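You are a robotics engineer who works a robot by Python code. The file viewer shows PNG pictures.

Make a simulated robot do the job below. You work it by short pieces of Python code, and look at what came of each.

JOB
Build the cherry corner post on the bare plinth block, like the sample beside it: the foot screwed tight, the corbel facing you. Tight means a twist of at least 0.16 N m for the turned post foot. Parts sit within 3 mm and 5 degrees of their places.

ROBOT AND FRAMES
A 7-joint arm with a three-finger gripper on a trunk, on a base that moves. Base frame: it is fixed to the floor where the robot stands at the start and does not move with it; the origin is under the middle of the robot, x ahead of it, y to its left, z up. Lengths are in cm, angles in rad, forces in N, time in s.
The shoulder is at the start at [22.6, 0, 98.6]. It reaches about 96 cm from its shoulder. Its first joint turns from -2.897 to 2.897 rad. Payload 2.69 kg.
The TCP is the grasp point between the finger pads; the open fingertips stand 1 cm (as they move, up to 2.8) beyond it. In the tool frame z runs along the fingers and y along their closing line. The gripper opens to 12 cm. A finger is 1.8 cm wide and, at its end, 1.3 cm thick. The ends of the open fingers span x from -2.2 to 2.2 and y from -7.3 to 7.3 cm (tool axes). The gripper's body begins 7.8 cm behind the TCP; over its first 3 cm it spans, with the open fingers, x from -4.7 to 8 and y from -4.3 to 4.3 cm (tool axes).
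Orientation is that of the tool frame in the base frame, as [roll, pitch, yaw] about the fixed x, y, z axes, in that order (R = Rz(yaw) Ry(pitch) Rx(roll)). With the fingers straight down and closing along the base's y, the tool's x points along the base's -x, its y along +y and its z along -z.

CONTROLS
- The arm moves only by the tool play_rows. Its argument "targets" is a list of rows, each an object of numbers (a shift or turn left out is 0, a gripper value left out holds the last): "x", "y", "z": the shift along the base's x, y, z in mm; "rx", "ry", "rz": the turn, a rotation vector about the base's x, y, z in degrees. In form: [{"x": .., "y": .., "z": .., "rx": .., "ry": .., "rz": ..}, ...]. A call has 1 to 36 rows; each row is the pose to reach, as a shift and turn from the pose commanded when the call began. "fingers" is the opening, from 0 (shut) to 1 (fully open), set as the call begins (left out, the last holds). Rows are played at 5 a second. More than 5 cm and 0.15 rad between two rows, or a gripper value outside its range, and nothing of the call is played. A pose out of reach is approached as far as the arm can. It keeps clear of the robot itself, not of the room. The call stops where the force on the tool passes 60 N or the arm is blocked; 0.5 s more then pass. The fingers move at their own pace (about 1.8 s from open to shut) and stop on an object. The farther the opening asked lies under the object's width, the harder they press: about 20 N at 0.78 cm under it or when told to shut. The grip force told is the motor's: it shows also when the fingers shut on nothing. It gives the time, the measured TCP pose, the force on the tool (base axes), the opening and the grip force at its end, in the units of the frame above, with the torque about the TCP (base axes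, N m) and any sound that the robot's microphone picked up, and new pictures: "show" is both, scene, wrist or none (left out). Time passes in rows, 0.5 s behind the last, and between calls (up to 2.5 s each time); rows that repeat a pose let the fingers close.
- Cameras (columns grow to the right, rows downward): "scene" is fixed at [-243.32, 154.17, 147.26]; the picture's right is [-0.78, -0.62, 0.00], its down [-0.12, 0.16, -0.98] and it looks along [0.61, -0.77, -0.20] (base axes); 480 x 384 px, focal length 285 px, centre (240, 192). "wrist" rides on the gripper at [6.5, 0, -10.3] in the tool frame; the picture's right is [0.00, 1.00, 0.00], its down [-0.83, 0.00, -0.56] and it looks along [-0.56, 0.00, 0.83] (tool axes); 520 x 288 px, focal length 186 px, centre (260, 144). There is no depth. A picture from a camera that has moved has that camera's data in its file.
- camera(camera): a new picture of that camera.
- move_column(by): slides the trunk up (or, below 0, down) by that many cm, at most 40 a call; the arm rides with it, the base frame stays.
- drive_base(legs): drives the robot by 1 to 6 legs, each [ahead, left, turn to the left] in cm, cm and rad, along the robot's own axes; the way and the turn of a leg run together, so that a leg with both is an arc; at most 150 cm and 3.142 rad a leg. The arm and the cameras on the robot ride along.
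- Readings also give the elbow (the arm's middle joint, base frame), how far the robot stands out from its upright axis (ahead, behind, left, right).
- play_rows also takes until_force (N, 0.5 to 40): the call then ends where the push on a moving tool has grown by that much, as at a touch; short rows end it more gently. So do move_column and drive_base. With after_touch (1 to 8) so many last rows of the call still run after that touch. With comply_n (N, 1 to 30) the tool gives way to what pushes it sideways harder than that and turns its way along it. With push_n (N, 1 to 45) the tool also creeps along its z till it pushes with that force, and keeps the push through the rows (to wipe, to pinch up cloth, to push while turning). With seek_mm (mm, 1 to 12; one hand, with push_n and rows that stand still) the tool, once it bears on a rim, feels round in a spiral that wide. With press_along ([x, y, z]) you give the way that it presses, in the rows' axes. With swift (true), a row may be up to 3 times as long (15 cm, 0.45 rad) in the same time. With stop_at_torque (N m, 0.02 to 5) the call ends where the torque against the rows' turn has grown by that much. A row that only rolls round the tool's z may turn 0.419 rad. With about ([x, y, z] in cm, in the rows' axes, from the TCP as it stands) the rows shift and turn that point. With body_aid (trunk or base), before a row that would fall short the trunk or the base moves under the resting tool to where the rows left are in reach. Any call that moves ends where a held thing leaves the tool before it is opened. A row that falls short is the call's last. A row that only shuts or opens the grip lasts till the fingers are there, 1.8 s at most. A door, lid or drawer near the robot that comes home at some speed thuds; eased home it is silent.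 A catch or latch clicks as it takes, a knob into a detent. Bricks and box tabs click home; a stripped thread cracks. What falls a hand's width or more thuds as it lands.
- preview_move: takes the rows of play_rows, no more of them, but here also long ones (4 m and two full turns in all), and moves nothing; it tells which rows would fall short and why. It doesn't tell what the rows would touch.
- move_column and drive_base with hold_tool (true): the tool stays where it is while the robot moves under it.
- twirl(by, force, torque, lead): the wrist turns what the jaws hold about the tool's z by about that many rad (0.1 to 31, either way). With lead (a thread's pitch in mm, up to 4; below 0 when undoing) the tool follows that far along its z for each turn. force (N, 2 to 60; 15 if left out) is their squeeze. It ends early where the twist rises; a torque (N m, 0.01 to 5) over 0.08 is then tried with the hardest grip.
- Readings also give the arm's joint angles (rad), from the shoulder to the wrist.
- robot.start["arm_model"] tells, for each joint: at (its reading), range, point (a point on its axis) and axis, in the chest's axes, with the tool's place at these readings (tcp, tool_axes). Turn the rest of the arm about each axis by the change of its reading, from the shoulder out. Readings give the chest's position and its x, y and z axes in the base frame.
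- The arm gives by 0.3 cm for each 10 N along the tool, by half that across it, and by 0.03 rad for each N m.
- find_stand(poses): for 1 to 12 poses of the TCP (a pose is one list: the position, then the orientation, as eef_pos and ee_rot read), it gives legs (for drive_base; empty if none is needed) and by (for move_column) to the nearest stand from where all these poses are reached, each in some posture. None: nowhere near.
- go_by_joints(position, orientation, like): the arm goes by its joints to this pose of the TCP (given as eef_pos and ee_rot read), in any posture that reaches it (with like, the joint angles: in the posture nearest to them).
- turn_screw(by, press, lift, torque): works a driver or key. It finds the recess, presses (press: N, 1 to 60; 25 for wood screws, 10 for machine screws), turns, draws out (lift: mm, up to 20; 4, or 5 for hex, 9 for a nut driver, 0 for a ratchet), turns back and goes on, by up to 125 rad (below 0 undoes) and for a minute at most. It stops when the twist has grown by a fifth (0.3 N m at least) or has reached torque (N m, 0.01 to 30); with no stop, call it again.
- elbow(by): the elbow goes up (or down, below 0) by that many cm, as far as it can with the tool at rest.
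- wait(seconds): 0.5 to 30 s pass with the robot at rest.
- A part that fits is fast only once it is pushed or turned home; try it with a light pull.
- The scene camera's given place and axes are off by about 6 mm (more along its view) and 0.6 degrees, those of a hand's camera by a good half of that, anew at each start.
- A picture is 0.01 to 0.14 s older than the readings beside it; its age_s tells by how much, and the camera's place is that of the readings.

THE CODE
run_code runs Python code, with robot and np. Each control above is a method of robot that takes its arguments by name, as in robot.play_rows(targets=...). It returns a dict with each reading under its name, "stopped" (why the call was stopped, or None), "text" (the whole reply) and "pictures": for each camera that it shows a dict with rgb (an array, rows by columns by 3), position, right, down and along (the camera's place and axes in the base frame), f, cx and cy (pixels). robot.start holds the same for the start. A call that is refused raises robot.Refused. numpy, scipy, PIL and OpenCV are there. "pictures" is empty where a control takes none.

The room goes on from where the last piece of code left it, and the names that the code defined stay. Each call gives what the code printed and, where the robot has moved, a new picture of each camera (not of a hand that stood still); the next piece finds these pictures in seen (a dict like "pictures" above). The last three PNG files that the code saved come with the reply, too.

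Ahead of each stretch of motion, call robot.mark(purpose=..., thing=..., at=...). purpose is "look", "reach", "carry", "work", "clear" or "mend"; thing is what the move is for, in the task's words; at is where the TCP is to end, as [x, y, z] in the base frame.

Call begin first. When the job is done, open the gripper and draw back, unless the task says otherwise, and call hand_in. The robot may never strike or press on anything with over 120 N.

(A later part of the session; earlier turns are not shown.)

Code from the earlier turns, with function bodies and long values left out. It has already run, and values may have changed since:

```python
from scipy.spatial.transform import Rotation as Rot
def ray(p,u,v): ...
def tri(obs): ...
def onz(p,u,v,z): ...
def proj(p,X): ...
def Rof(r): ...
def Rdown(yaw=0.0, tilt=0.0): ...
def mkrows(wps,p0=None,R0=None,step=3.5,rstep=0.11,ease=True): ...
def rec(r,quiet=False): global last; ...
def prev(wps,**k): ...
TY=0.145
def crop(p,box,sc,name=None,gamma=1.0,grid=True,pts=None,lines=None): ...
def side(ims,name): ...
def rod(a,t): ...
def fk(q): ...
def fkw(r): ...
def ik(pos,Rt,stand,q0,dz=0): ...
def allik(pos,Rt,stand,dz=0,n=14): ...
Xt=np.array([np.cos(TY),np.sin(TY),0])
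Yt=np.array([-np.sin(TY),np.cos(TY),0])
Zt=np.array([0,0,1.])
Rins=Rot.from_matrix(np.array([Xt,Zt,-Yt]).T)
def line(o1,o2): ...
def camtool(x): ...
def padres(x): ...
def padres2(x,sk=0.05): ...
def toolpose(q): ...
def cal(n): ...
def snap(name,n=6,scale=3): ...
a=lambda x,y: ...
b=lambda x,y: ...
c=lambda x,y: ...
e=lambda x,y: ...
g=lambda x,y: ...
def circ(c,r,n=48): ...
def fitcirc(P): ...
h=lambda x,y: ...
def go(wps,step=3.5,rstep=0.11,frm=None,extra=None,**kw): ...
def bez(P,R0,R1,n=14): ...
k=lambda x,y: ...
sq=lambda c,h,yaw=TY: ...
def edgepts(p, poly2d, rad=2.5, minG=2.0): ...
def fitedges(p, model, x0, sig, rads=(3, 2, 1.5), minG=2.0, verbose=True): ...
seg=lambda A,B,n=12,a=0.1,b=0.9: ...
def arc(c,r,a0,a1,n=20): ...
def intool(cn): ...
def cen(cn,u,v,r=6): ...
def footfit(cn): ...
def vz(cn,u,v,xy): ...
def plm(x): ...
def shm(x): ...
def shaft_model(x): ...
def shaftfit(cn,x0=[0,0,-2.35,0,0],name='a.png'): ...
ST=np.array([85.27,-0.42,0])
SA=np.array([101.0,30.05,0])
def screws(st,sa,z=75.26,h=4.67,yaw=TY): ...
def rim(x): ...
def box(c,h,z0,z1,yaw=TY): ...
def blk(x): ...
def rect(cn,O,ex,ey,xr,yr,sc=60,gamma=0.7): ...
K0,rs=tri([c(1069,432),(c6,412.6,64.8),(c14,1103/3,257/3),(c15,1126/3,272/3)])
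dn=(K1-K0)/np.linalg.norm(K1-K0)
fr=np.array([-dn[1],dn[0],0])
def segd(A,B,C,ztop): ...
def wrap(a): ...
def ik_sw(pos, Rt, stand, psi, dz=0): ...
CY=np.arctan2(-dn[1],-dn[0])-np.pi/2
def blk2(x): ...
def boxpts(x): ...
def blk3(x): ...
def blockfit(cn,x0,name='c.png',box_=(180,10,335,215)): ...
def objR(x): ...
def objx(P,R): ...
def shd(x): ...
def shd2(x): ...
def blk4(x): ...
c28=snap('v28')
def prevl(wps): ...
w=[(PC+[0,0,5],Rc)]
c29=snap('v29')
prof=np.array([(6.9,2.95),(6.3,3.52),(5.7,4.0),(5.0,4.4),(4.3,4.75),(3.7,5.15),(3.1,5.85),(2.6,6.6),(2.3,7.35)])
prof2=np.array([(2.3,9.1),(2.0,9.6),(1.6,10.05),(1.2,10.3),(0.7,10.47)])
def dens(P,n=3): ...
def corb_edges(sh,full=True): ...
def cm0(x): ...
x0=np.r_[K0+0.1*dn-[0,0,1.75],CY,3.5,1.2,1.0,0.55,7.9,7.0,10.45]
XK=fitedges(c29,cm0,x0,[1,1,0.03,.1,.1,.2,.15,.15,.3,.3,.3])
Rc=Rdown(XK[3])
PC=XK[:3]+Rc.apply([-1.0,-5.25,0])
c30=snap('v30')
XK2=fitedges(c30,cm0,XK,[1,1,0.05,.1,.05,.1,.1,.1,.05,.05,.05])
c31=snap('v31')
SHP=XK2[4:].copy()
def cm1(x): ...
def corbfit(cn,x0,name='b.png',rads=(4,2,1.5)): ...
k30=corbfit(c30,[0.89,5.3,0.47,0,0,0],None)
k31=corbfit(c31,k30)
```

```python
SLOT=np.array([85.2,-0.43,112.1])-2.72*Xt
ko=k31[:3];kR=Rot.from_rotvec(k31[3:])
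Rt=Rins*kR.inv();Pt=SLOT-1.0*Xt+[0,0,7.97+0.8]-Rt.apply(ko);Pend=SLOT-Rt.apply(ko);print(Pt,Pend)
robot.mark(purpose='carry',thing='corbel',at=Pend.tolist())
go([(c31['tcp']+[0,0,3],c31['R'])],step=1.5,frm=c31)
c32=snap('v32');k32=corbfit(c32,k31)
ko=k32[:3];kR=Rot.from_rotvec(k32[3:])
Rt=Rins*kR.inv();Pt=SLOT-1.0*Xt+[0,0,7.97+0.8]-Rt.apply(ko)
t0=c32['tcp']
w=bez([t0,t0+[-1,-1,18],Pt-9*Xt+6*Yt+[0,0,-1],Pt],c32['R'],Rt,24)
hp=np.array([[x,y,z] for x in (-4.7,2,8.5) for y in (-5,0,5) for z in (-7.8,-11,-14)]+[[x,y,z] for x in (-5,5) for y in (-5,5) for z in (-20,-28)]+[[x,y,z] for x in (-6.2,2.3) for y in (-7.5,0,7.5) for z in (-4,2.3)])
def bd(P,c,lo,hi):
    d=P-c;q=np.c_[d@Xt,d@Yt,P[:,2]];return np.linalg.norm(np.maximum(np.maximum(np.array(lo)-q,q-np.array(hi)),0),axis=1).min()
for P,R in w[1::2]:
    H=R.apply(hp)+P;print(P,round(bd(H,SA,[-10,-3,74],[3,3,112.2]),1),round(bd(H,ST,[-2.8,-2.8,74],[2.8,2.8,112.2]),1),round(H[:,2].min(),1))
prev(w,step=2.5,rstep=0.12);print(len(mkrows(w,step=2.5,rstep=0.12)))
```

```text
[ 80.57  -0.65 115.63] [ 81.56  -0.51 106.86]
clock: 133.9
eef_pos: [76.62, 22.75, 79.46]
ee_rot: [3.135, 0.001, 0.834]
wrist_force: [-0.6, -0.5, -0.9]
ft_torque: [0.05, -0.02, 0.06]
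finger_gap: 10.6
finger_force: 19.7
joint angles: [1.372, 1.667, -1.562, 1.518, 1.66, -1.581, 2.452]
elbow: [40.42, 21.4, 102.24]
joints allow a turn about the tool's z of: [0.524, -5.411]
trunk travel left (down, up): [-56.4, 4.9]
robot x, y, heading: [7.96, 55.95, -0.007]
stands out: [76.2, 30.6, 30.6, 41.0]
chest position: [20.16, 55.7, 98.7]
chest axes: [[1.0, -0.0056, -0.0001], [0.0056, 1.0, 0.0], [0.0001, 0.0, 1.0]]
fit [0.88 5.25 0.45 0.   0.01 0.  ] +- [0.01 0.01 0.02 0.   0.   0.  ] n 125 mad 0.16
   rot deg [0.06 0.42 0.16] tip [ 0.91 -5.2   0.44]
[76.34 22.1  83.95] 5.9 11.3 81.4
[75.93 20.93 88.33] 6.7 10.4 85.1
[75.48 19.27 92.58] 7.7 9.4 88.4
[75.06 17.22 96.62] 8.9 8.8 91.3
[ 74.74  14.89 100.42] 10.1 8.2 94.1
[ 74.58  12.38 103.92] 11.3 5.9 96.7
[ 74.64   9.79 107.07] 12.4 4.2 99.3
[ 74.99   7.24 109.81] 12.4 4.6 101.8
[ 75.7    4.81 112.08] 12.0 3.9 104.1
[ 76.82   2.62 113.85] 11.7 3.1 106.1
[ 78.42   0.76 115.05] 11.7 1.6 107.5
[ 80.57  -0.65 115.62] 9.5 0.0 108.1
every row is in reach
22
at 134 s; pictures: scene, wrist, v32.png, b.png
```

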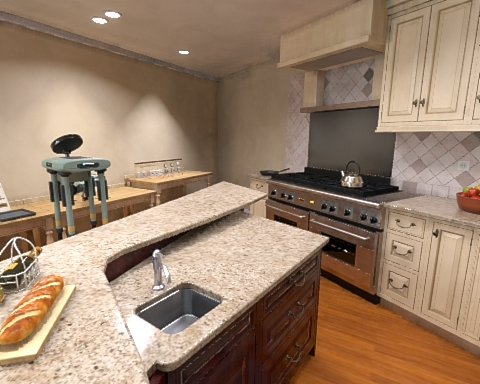

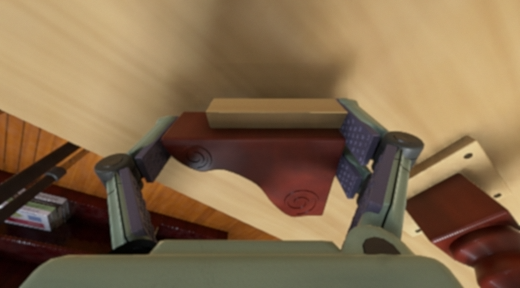

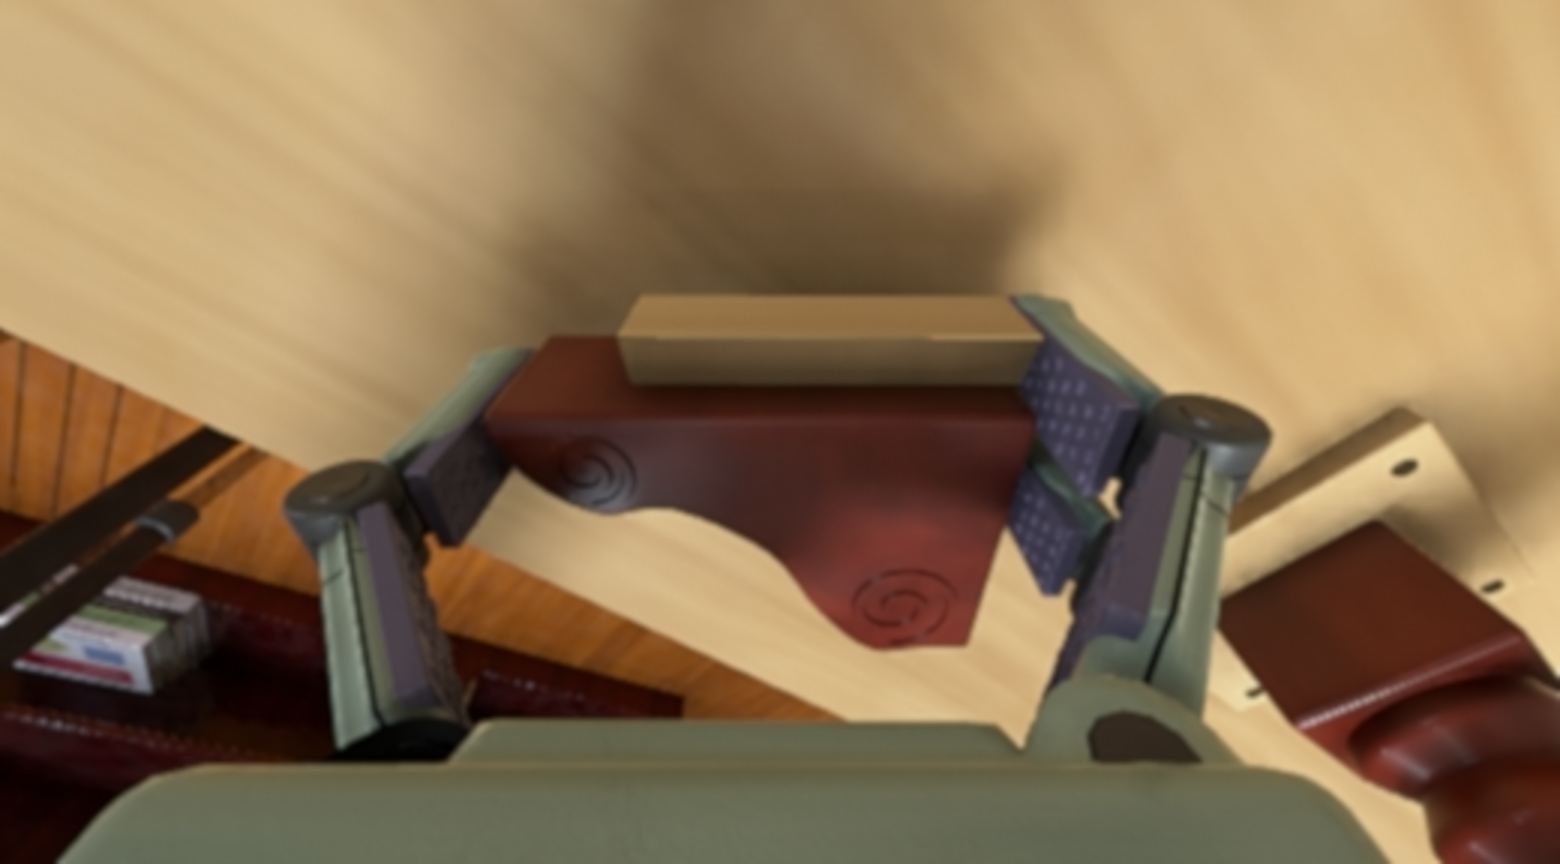

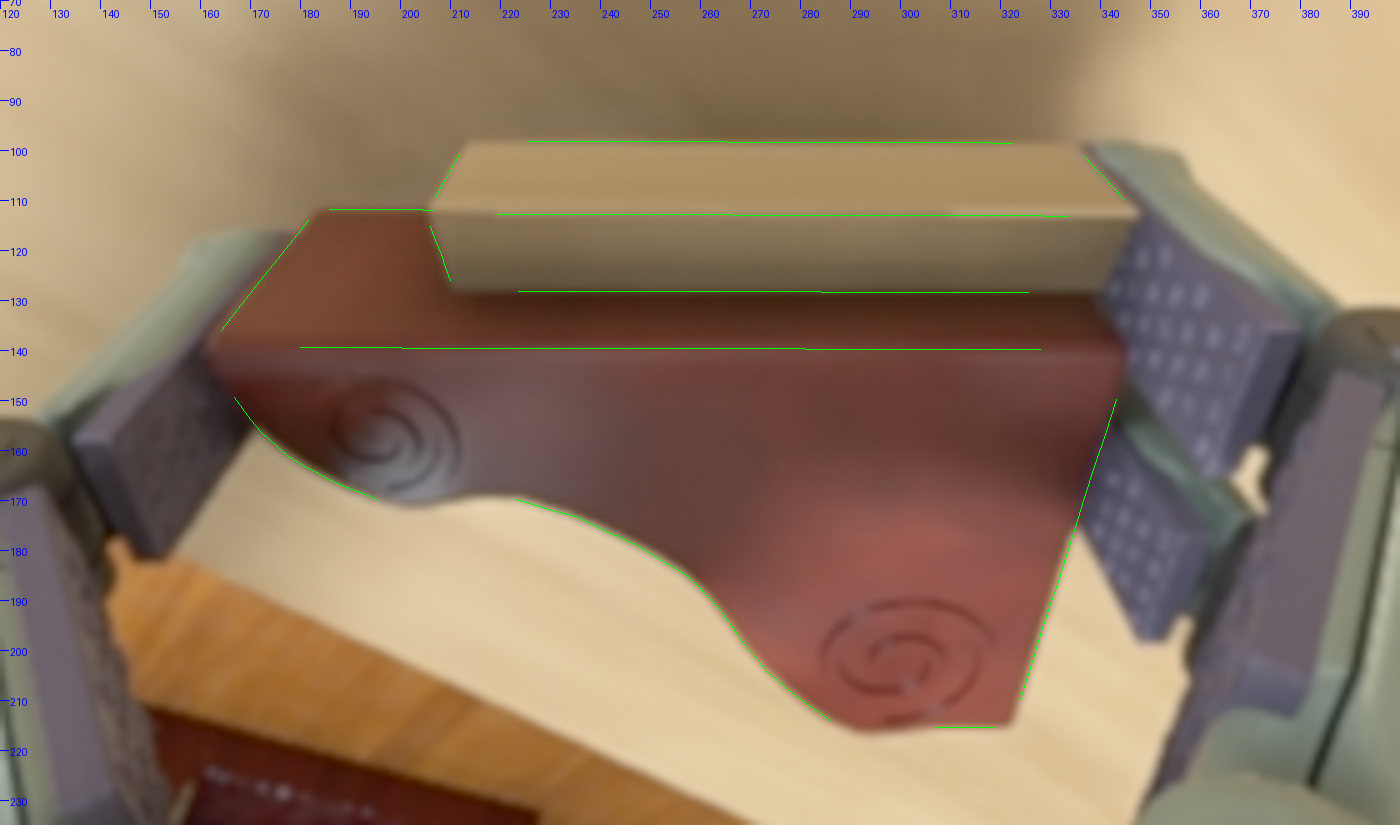

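```python
Pt=SLOT-1.5*Xt+[0,0,7.97+0.8]-Rt.apply(ko)
w=bez([t0,t0+[-1,-1,18],Pt-9*Xt+6*Yt+[0,0,-1],Pt],c32['R'],Rt,24)
go(w,step=2.2,rstep=0.1,frm=c32)
c33=snap('v33');print(c33['tcp']);k33=corbfit(c33,k32,None)
crop(c33,(20,20,380,230),4,'a.png',0.7,lines=[proj(c33,L) for L in box([85.2,-0.43],2.7,101.3,112.1)]);
```

```text
clock: 139.5
eef_pos: [80.14, -0.61, 115.45]
ee_rot: [1.571, 0.003, 0.137]
wrist_force: [-0.4, -0.1, -0.6]
ft_torque: [0.03, 0.03, 0.0]
finger_gap: 10.6
finger_force: 19.8
joint angles: [1.276, 1.611, -1.173, 1.401, -0.023, -1.557, 2.738]
elbow: [43.65, 22.18, 101.41]
joints allow a turn about the tool's z of: [0.873, -2.094]
trunk travel left (down, up): [-56.4, 4.9]
robot x, y, heading: [7.96, 55.95, -0.007]
stands out: [79.8, 30.6, 30.6, 58.0]
chest position: [20.16, 55.7, 98.7]
chest axes: [[1.0, -0.0056, 0.0], [0.0056, 1.0, 0.0001], [0.0, -0.0001, 1.0]]
[ 80.15  -0.64 115.42]
fit [ 0.83  5.24  0.59  0.01 -0.01  0.  ] +- [0.02 0.01 0.03 0.01 0.   0.  ] n 121 mad 0.24
   rot deg [ 0.5  -0.4   0.23] tip [ 0.87 -5.21  0.5 ]
at 139 s; pictures: scene, wrist, v33.png, a.png
```

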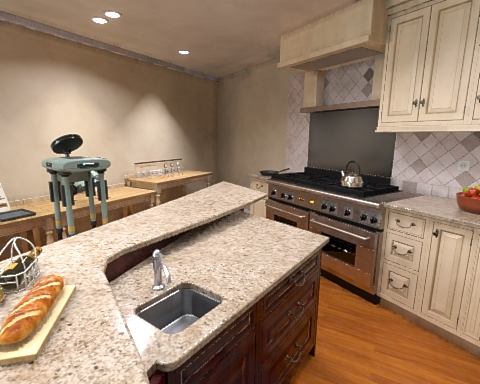

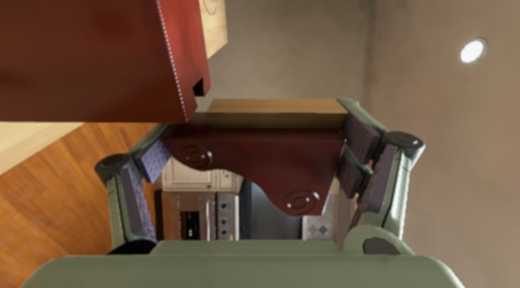

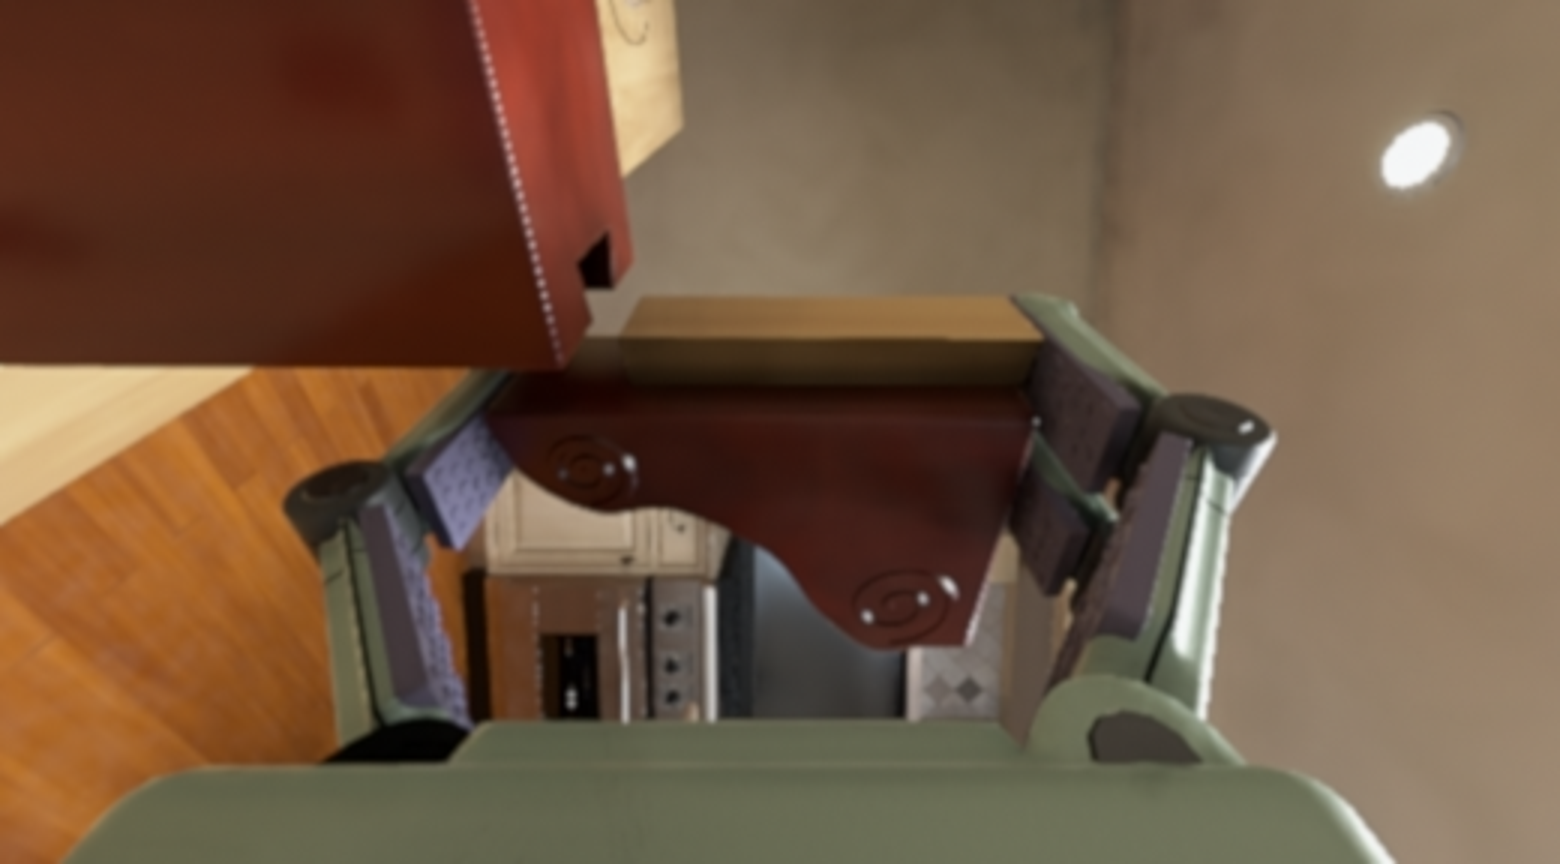

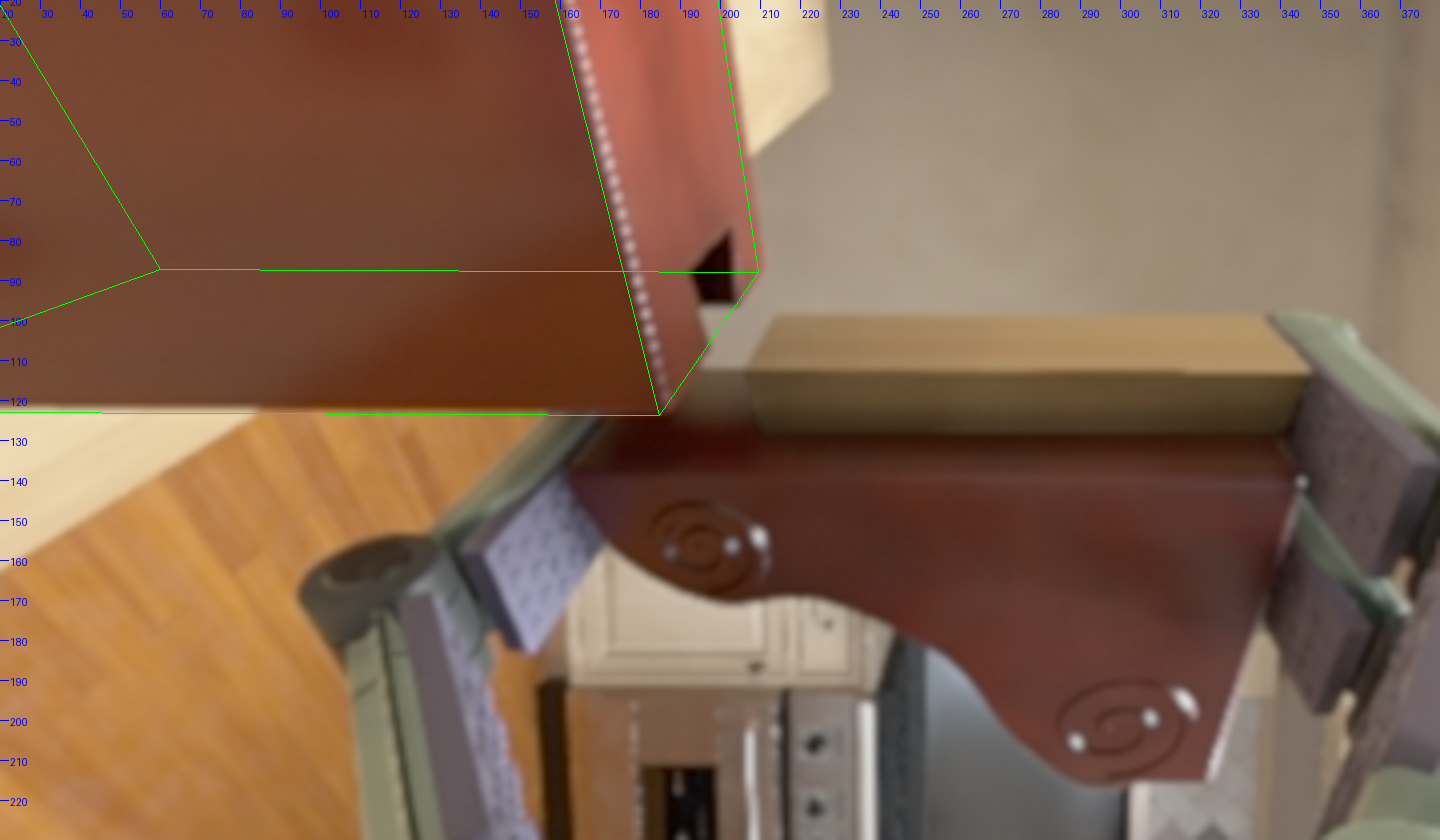

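```python
def slot_edges():
    h_=2.7;m_,b_,d_=0.72,1.15,1.25
    return [seg([0,h_,0],[0,h_,-8.5],20,0.2,0.95),seg([0,-h_,0],[4.8,-h_,0],20,0.05),seg([0,h_,0],[4,h_,0],12),seg([0,-h_,0],[0,-m_,0],5,0.2,0.8),seg([0,h_,0],[0,m_,0],5,0.3,0.85),
            seg([0,m_,0],[d_,b_,0],6,0.15,0.85),seg([0,-m_,0],[d_,-b_,0],6,0.15,0.8),seg([d_,-b_,0],[d_,b_,0],6,0.2,0.8),seg([0,-m_,0],[0,-m_,-0.5],4,0.2,0.9)]
def sm(x): return [(0,objR(x).apply(L)+x[:3]) for L in slot_edges()]
TF=np.array([Xt,Yt,Zt])
for sg in ([1,1,1,.05,.02,.02],[1,1,1,.005,.005,.005],[.1,.1,.1,.005,.005,.005]):
    xs=fitedges(c33,sm,np.r_[SLOT,TY,0,0],sg,rads=(4,2,1.5));print('  offset in table axes',TF@(xs[:3]-SLOT),xs[3:].round(4).tolist())
i1=crop(c33,(165,60,230,135),12,None,0.6,lines=[proj(c33,L) for j,L in sm(xs)]+[proj(intool(c33),L) for j,L in cm1(k32)]);i2=crop(c33,(165,60,230,135),12,None,0.6)
side([i1,i2],'a.png')
ims=[crop(cn,bx,10,None,0.5) for bx in [(175,138,215,175),(280,183,325,220)] for cn in (c32,c33)]
side(ims,'b.png')
for k_ in (k32,k33):
    Rk=c33['R']*Rot.from_rotvec(k_[3:]);o=c33['tcp']+c33['R'].apply(k_[:3]);print('key bottom root',TF@(o+Rk.apply([0,-7.97,0])-SLOT),'rot err',np.degrees(TF@(Rk*Rins.inv()).as_rotvec()))
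```

```text
fit [ 82.55  -0.97 112.17   0.17  -0.01  -0.  ] +- [0.04 0.12 0.03 0.01 0.   0.  ] n 83 mad 0.22
  offset in table axes [ 0.02 -0.15  0.07] [0.1655, -0.0121, -0.0034]
fit [ 82.61  -0.76 112.23   0.15  -0.01  -0.  ] +- [0.03 0.1  0.03 0.01 0.   0.  ] n 83 mad 0.15
  offset in table axes [0.11 0.05 0.13] [0.1509, -0.0068, -0.0013]
fit [ 82.59  -0.81 112.21   0.15  -0.01  -0.  ] +- [0.02 0.07 0.02 0.01 0.   0.  ] n 83 mad 0.17
  offset in table axes [ 0.08 -0.    0.11] [0.1529, -0.0083, -0.0013]
key bottom root [-1.42  0.07  0.6 ] rot err [ 0.06  0.05 -0.06]
key bottom root [-1.46 -0.01  0.59] rot err [ 0.5  -0.02 -0.88]
at 139 s; pictures: a.png, b.png
```

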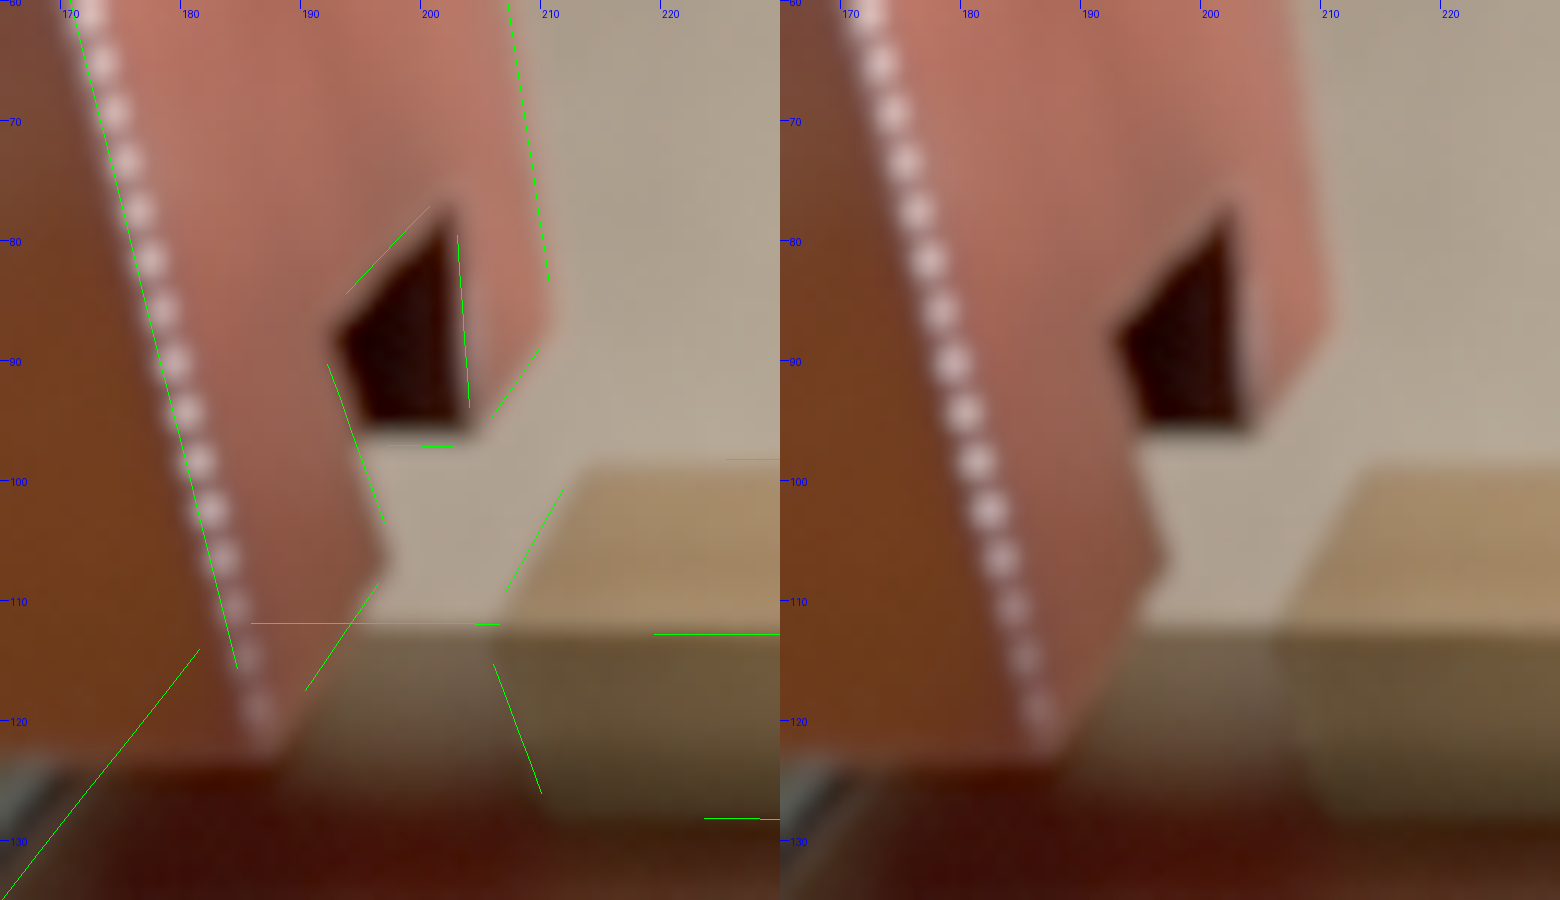

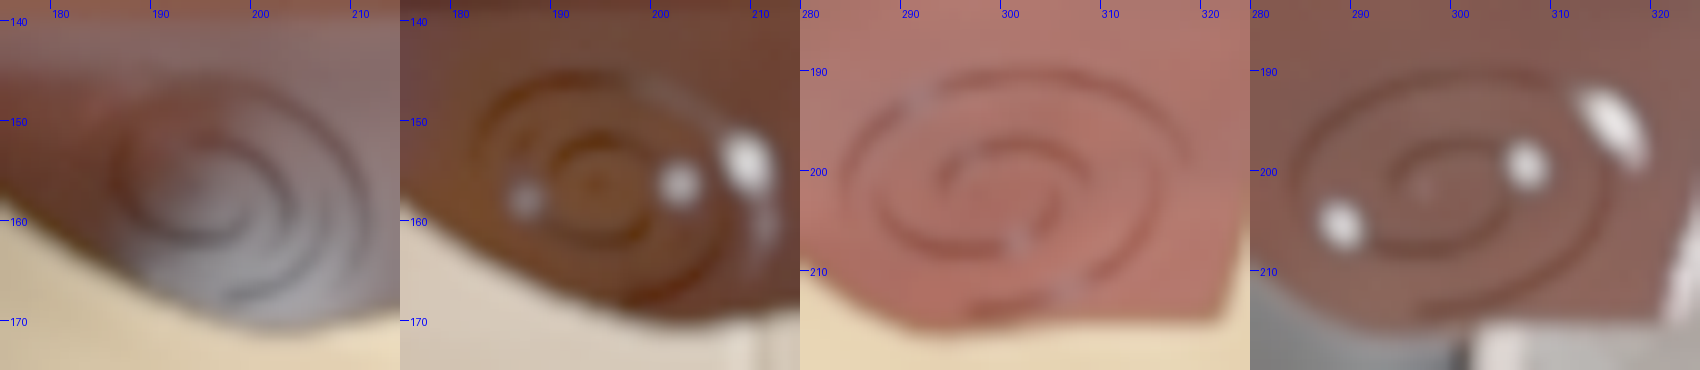

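```python
def trow(X=0,Y=0,Z=0):
    d=X*Xt+Y*Yt+Z*Zt;return {'x':float(d[0]),'y':float(d[1]),'z':float(d[2])}
rec(robot.play_rows(targets=[trow(14.4*f,-0.3*f,-2*f) for f in (0.25,0.55,0.8,0.93,1)]))
c34=snap('v34');print(c34['tcp'])
def slotfit(cn,k_,x0):
    xs=fitedges(cn,sm,x0,[.1,.1,.1,.005,.005,.005],rads=(3,2,1.5))
    Rk=cn['R']*Rot.from_rotvec(k_[3:]);o=cn['tcp']+cn['R'].apply(k_[:3]);print('slot',TF@(xs[:3]-SLOT),xs[3].round(4),'key root - slot',TF@(o+Rk.apply([0,-7.97,0])-xs[:3]))
    return xs
xs2=slotfit(c34,k32,xs)
side([crop(c34,(165,60,230,135),12,None,0.6,lines=[proj(c34,L) for j,L in sm(xs2)]+[proj(intool(c34),L) for j,L in cm1(k32)]),crop(c34,(165,60,230,135),12,None,0.6)],'a.png')
```

```text
clock: 140.7
eef_pos: [81.46, -0.54, 115.25]
ee_rot: [1.571, 0.003, 0.137]
wrist_force: [0.4, -0.5, -1.3]
ft_torque: [-0.01, 0.01, -0.01]
finger_gap: 10.6
finger_force: 19.6
joint angles: [1.22, 1.578, -1.124, 1.349, -0.082, -1.541, 2.7]
elbow: [45.09, 22.7, 100.34]
joints allow a turn about the tool's z of: [0.873, -2.618]
trunk travel left (down, up): [-56.4, 4.9]
robot x, y, heading: [7.96, 55.95, -0.007]
stands out: [81.2, 30.6, 30.6, 57.8]
chest position: [20.23, 55.67, 98.71]
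chest axes: [[1.0, -0.0057, -0.0001], [0.0057, 1.0, 0.0001], [0.0001, -0.0001, 1.0]]
[ 81.49  -0.56 115.34]
fit [ 82.49  -1.05 112.2    0.15  -0.02   0.01] +- [0.03 0.07 0.02 0.01 0.   0.  ] n 76 mad 0.2
slot [-0.05 -0.22  0.1 ] 0.1499 key root - slot [-0.03  0.18  0.41]
at 141 s; pictures: scene, wrist, v34.png, a.png
```

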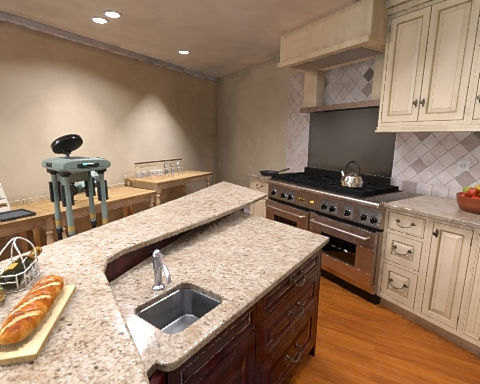

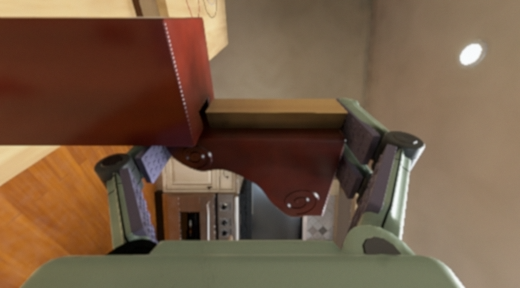

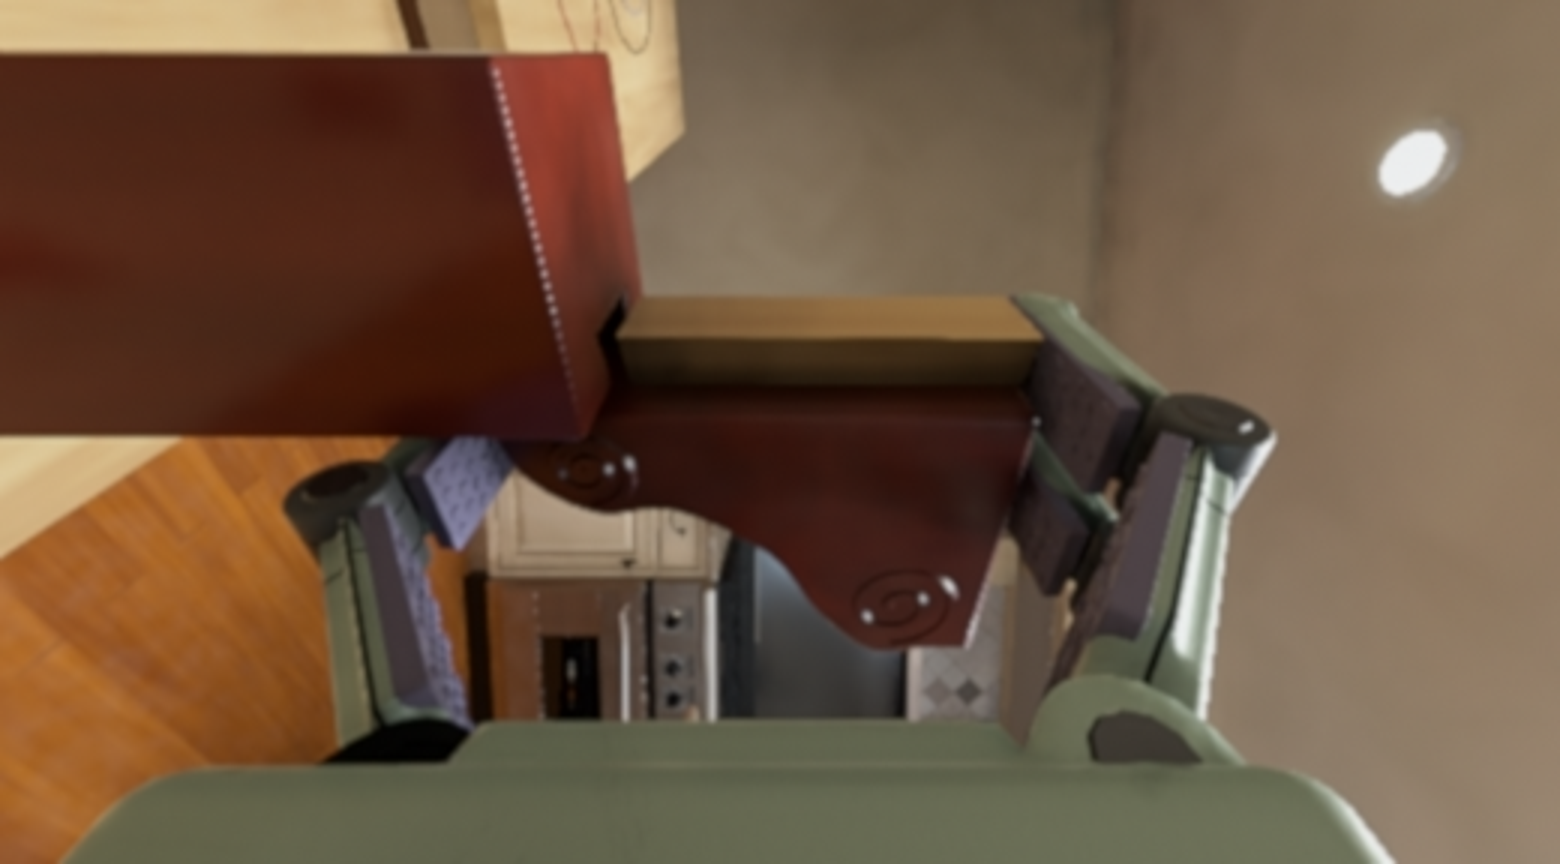

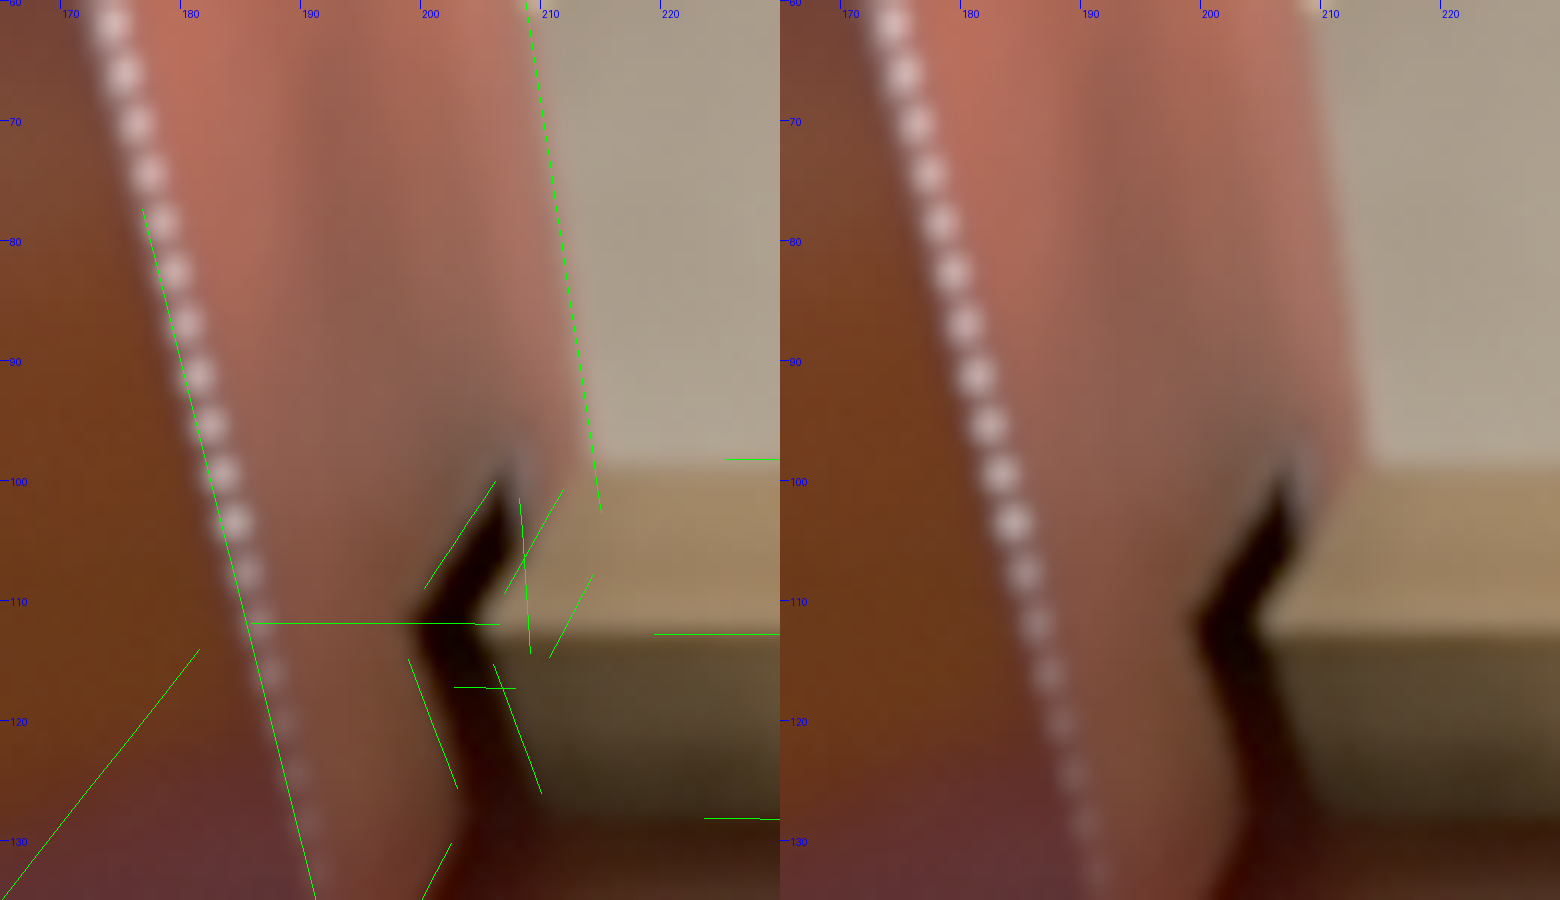

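```python
def side_edges(h_):
    return [seg([0,h_,0],[0,h_,-9.5],20,0.35,0.95),seg([2*h_,h_,0],[2*h_,h_,-6],20,0.1,0.95),seg([0,-h_,0],[2*h_,-h_,0],20,0.25),seg([2*h_,h_,0],[2*h_,-h_,0],12)]
for h_ in (2.67,2.7,2.75):
    sm2=lambda x:[(0,objR(x).apply(L)+x[:3]) for L in side_edges(h_)]
    x=fitedges(c34,sm2,xs,[1,1,1,.02,.01,.01],rads=(4,2,1.5));Rk=c34['R']*Rot.from_rotvec(k32[3:]);o=c34['tcp']+c34['R'].apply(k32[:3])
    print(h_,TF@(x[:3]-SLOT),x[3:].round(4).tolist(),'key root - slot',TF@(o+Rk.apply([0,-7.97,0])-x[:3]))
```

```text
fit [ 82.75  -0.55 112.34   0.15  -0.01   0.  ] +- [0.01 0.03 0.01 0.   0.01 0.  ] n 51 mad 0.02
2.67 [0.28 0.23 0.24] [0.1479, -0.0052, 0.0041] key root - slot [-0.36 -0.27  0.27]
fit [ 82.71  -0.67 112.31   0.15  -0.     0.  ] +- [0.01 0.03 0.01 0.   0.01 0.  ] n 71 mad 0.08
2.7 [0.23 0.13 0.21] [0.1461, -0.0015, 0.0022] key root - slot [-0.3  -0.16  0.3 ]
fit [ 82.64  -0.87 112.25   0.15  -0.     0.  ] +- [0.01 0.03 0.01 0.   0.01 0.  ] n 71 mad 0.01
2.75 [ 0.12 -0.07  0.15] [0.146, -0.0017, 0.0023] key root - slot [-0.2   0.03  0.36]
at 141 s; pictures: none, as the robot has not moved
```

```python
robot.mark(purpose='work',thing='corbel',at=Pend.tolist())
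rec(robot.play_rows(targets=[trow(0.2,0.3,-z) for z in (1.5,3,4.5,6,8,10,13,16,19)],until_force=4))
c35=snap('v35');print(c35['tcp'])
side([crop(c34,(165,70,260,165),8,None,0.6),crop(c35,(165,70,260,165),8,None,0.6)],'a.png')
```

```text
clock: 143.0
eef_pos: [81.69, -0.47, 113.47]
ee_rot: [1.571, 0.003, 0.137]
wrist_force: [-1.0, -0.3, -0.8]
ft_torque: [0.03, 0.02, 0.0]
finger_gap: 10.6
finger_force: 20.2
joint angles: [1.227, 1.545, -1.134, 1.372, -0.108, -1.545, 2.716]
elbow: [44.98, 22.56, 98.92]
joints allow a turn about the tool's z of: [0.873, -2.618]
trunk travel left (down, up): [-56.4, 4.9]
robot x, y, heading: [7.96, 55.95, -0.007]
stands out: [81.2, 30.6, 30.6, 57.8]
chest position: [20.23, 55.67, 98.71]
chest axes: [[1.0, -0.0056, 0.0], [0.0056, 1.0, 0.0001], [0.0, -0.0001, 1.0]]
[ 81.61  -0.53 113.51]
at 143 s; pictures: scene, wrist, v35.png, a.png
```

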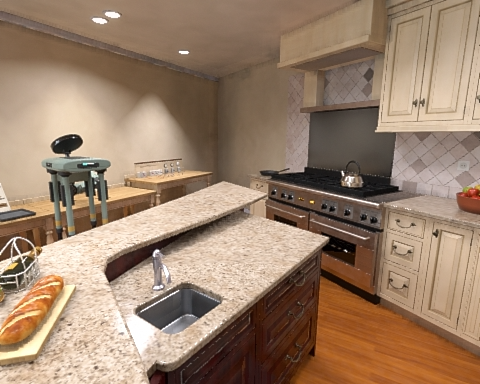

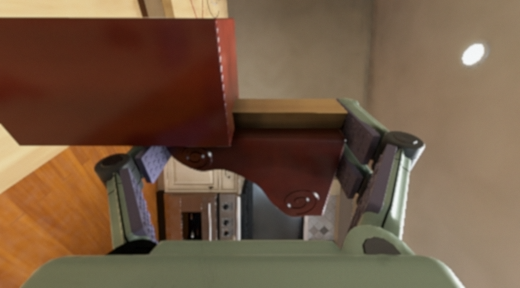

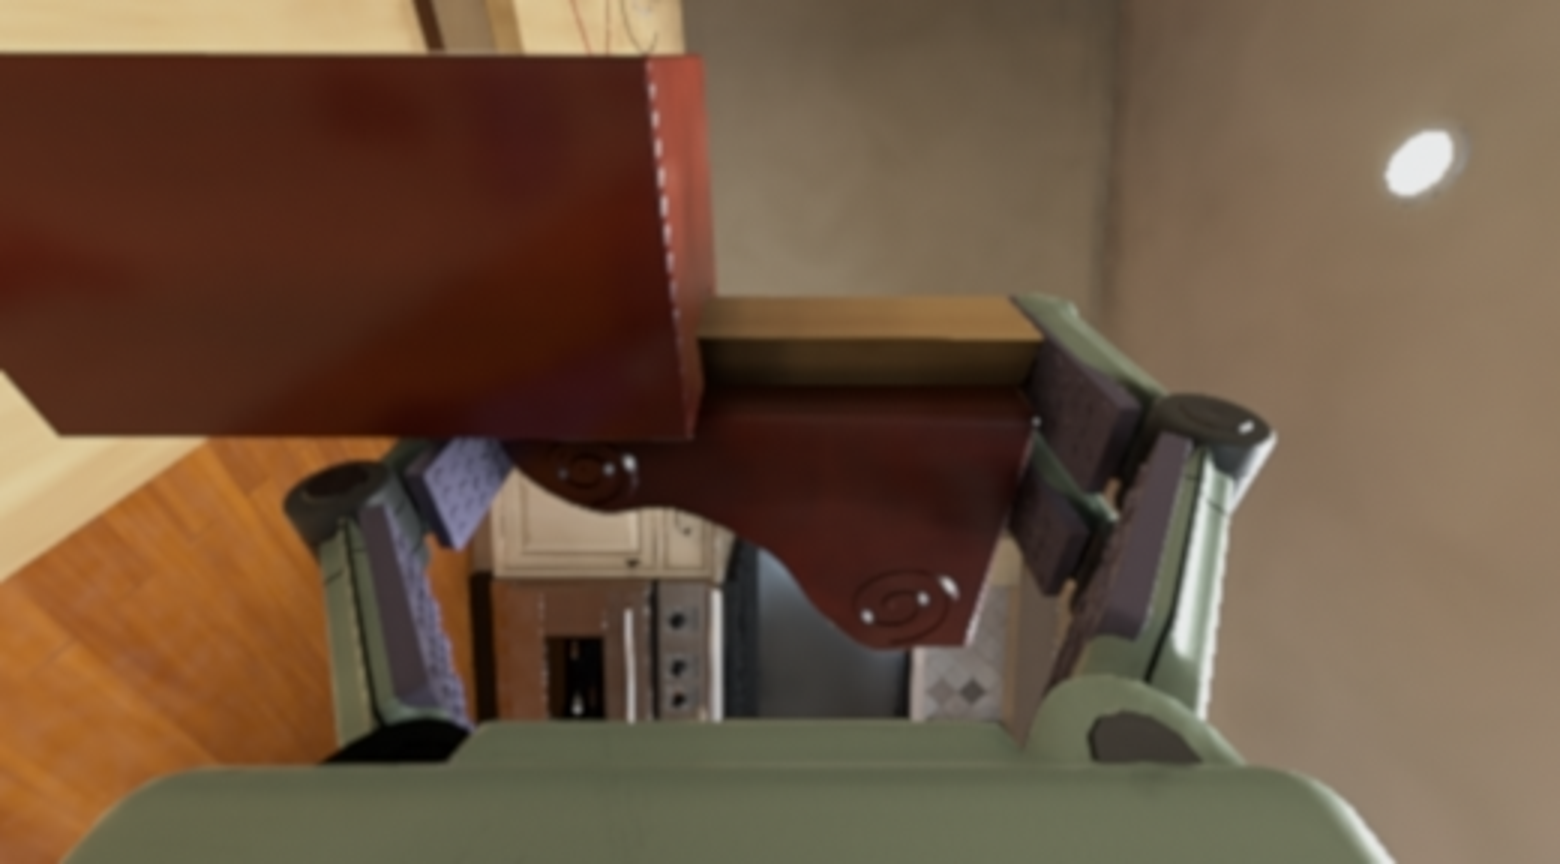

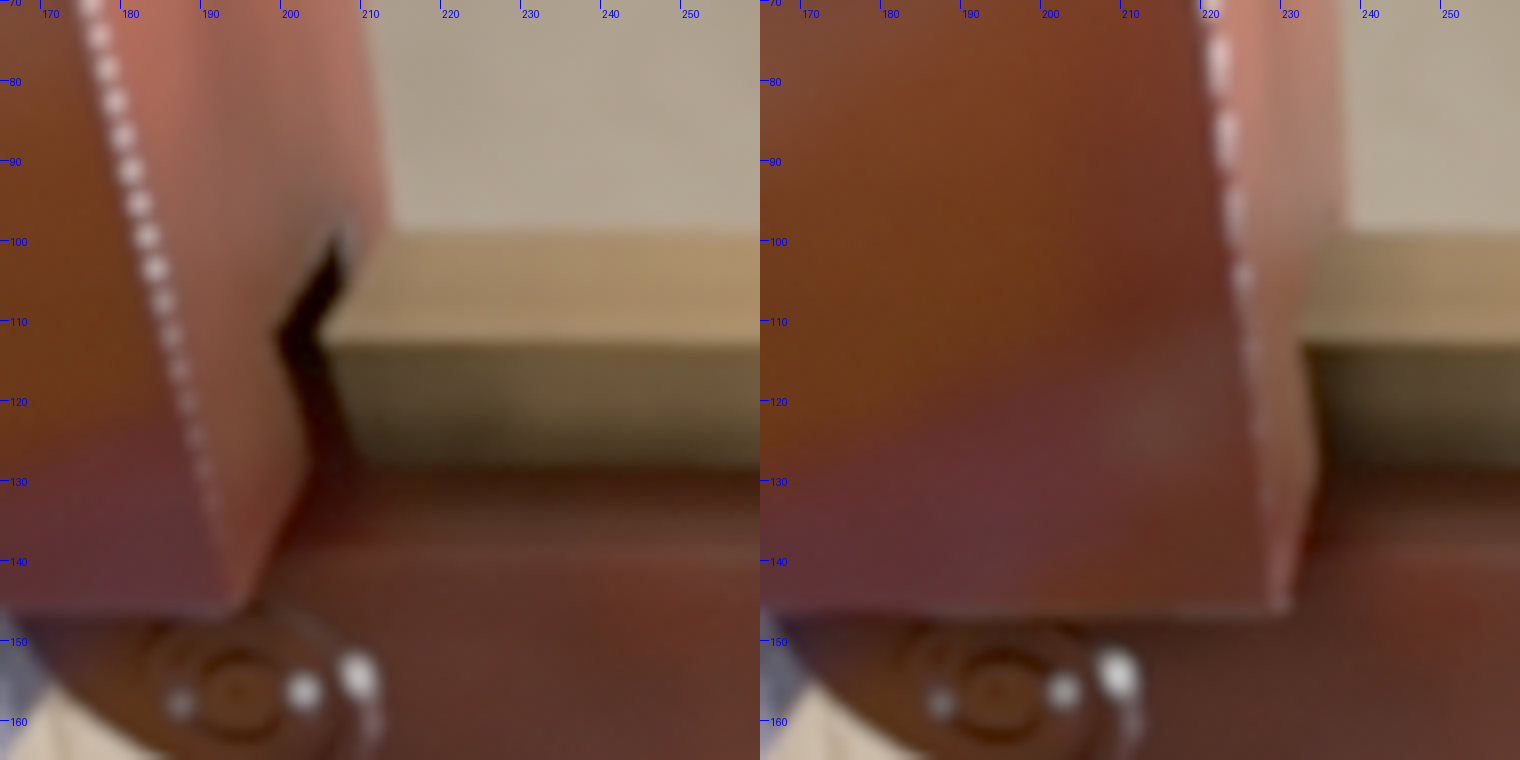

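```python
rows=[trow(0,0,-z) for z in list(np.arange(5,61,5))+[62,64,66,68,70,71]]
print(robot.preview_move(targets=rows)['text'])
rec(robot.play_rows(targets=rows,until_force=8))
c36=snap('v36');print(c36['tcp'],'corbel top',c36['tcp']+c36['R'].apply(k32[:3]))
crop(c36,(300,70,430,230),6,'a.png',0.6);
```

```text
every row is in reach
clock: 147.3
eef_pos: [81.41, -0.6, 107.06]
ee_rot: [1.568, -0.007, 0.136]
wrist_force: [-1.5, -1.1, 0.9]
ft_torque: [-0.01, 0.07, -0.02]
finger_gap: 10.6
finger_force: 19.8
joint angles: [1.223, 1.358, -1.089, 1.435, -0.286, -1.525, 2.714]
elbow: [45.08, 22.98, 92.61]
joints allow a turn about the tool's z of: [0.698, -3.84]
trunk travel left (down, up): [-56.5, 4.8]
robot x, y, heading: [7.96, 55.95, -0.007]
stands out: [81.2, 30.6, 30.6, 57.8]
chest position: [20.13, 55.68, 98.77]
chest axes: [[1.0, -0.0056, 0.0001], [0.0056, 1.0, 0.0], [-0.0001, 0.0, 1.0]]
stopped in row 18: the force on the tool changed by as much as was asked; the commanded pose now lies on the row's line, as far along as the tool got
[ 81.39  -0.59 107.03] corbel top [ 82.29  -0.9  112.29]
at 147 s; pictures: scene, wrist, v36.png, a.png
```

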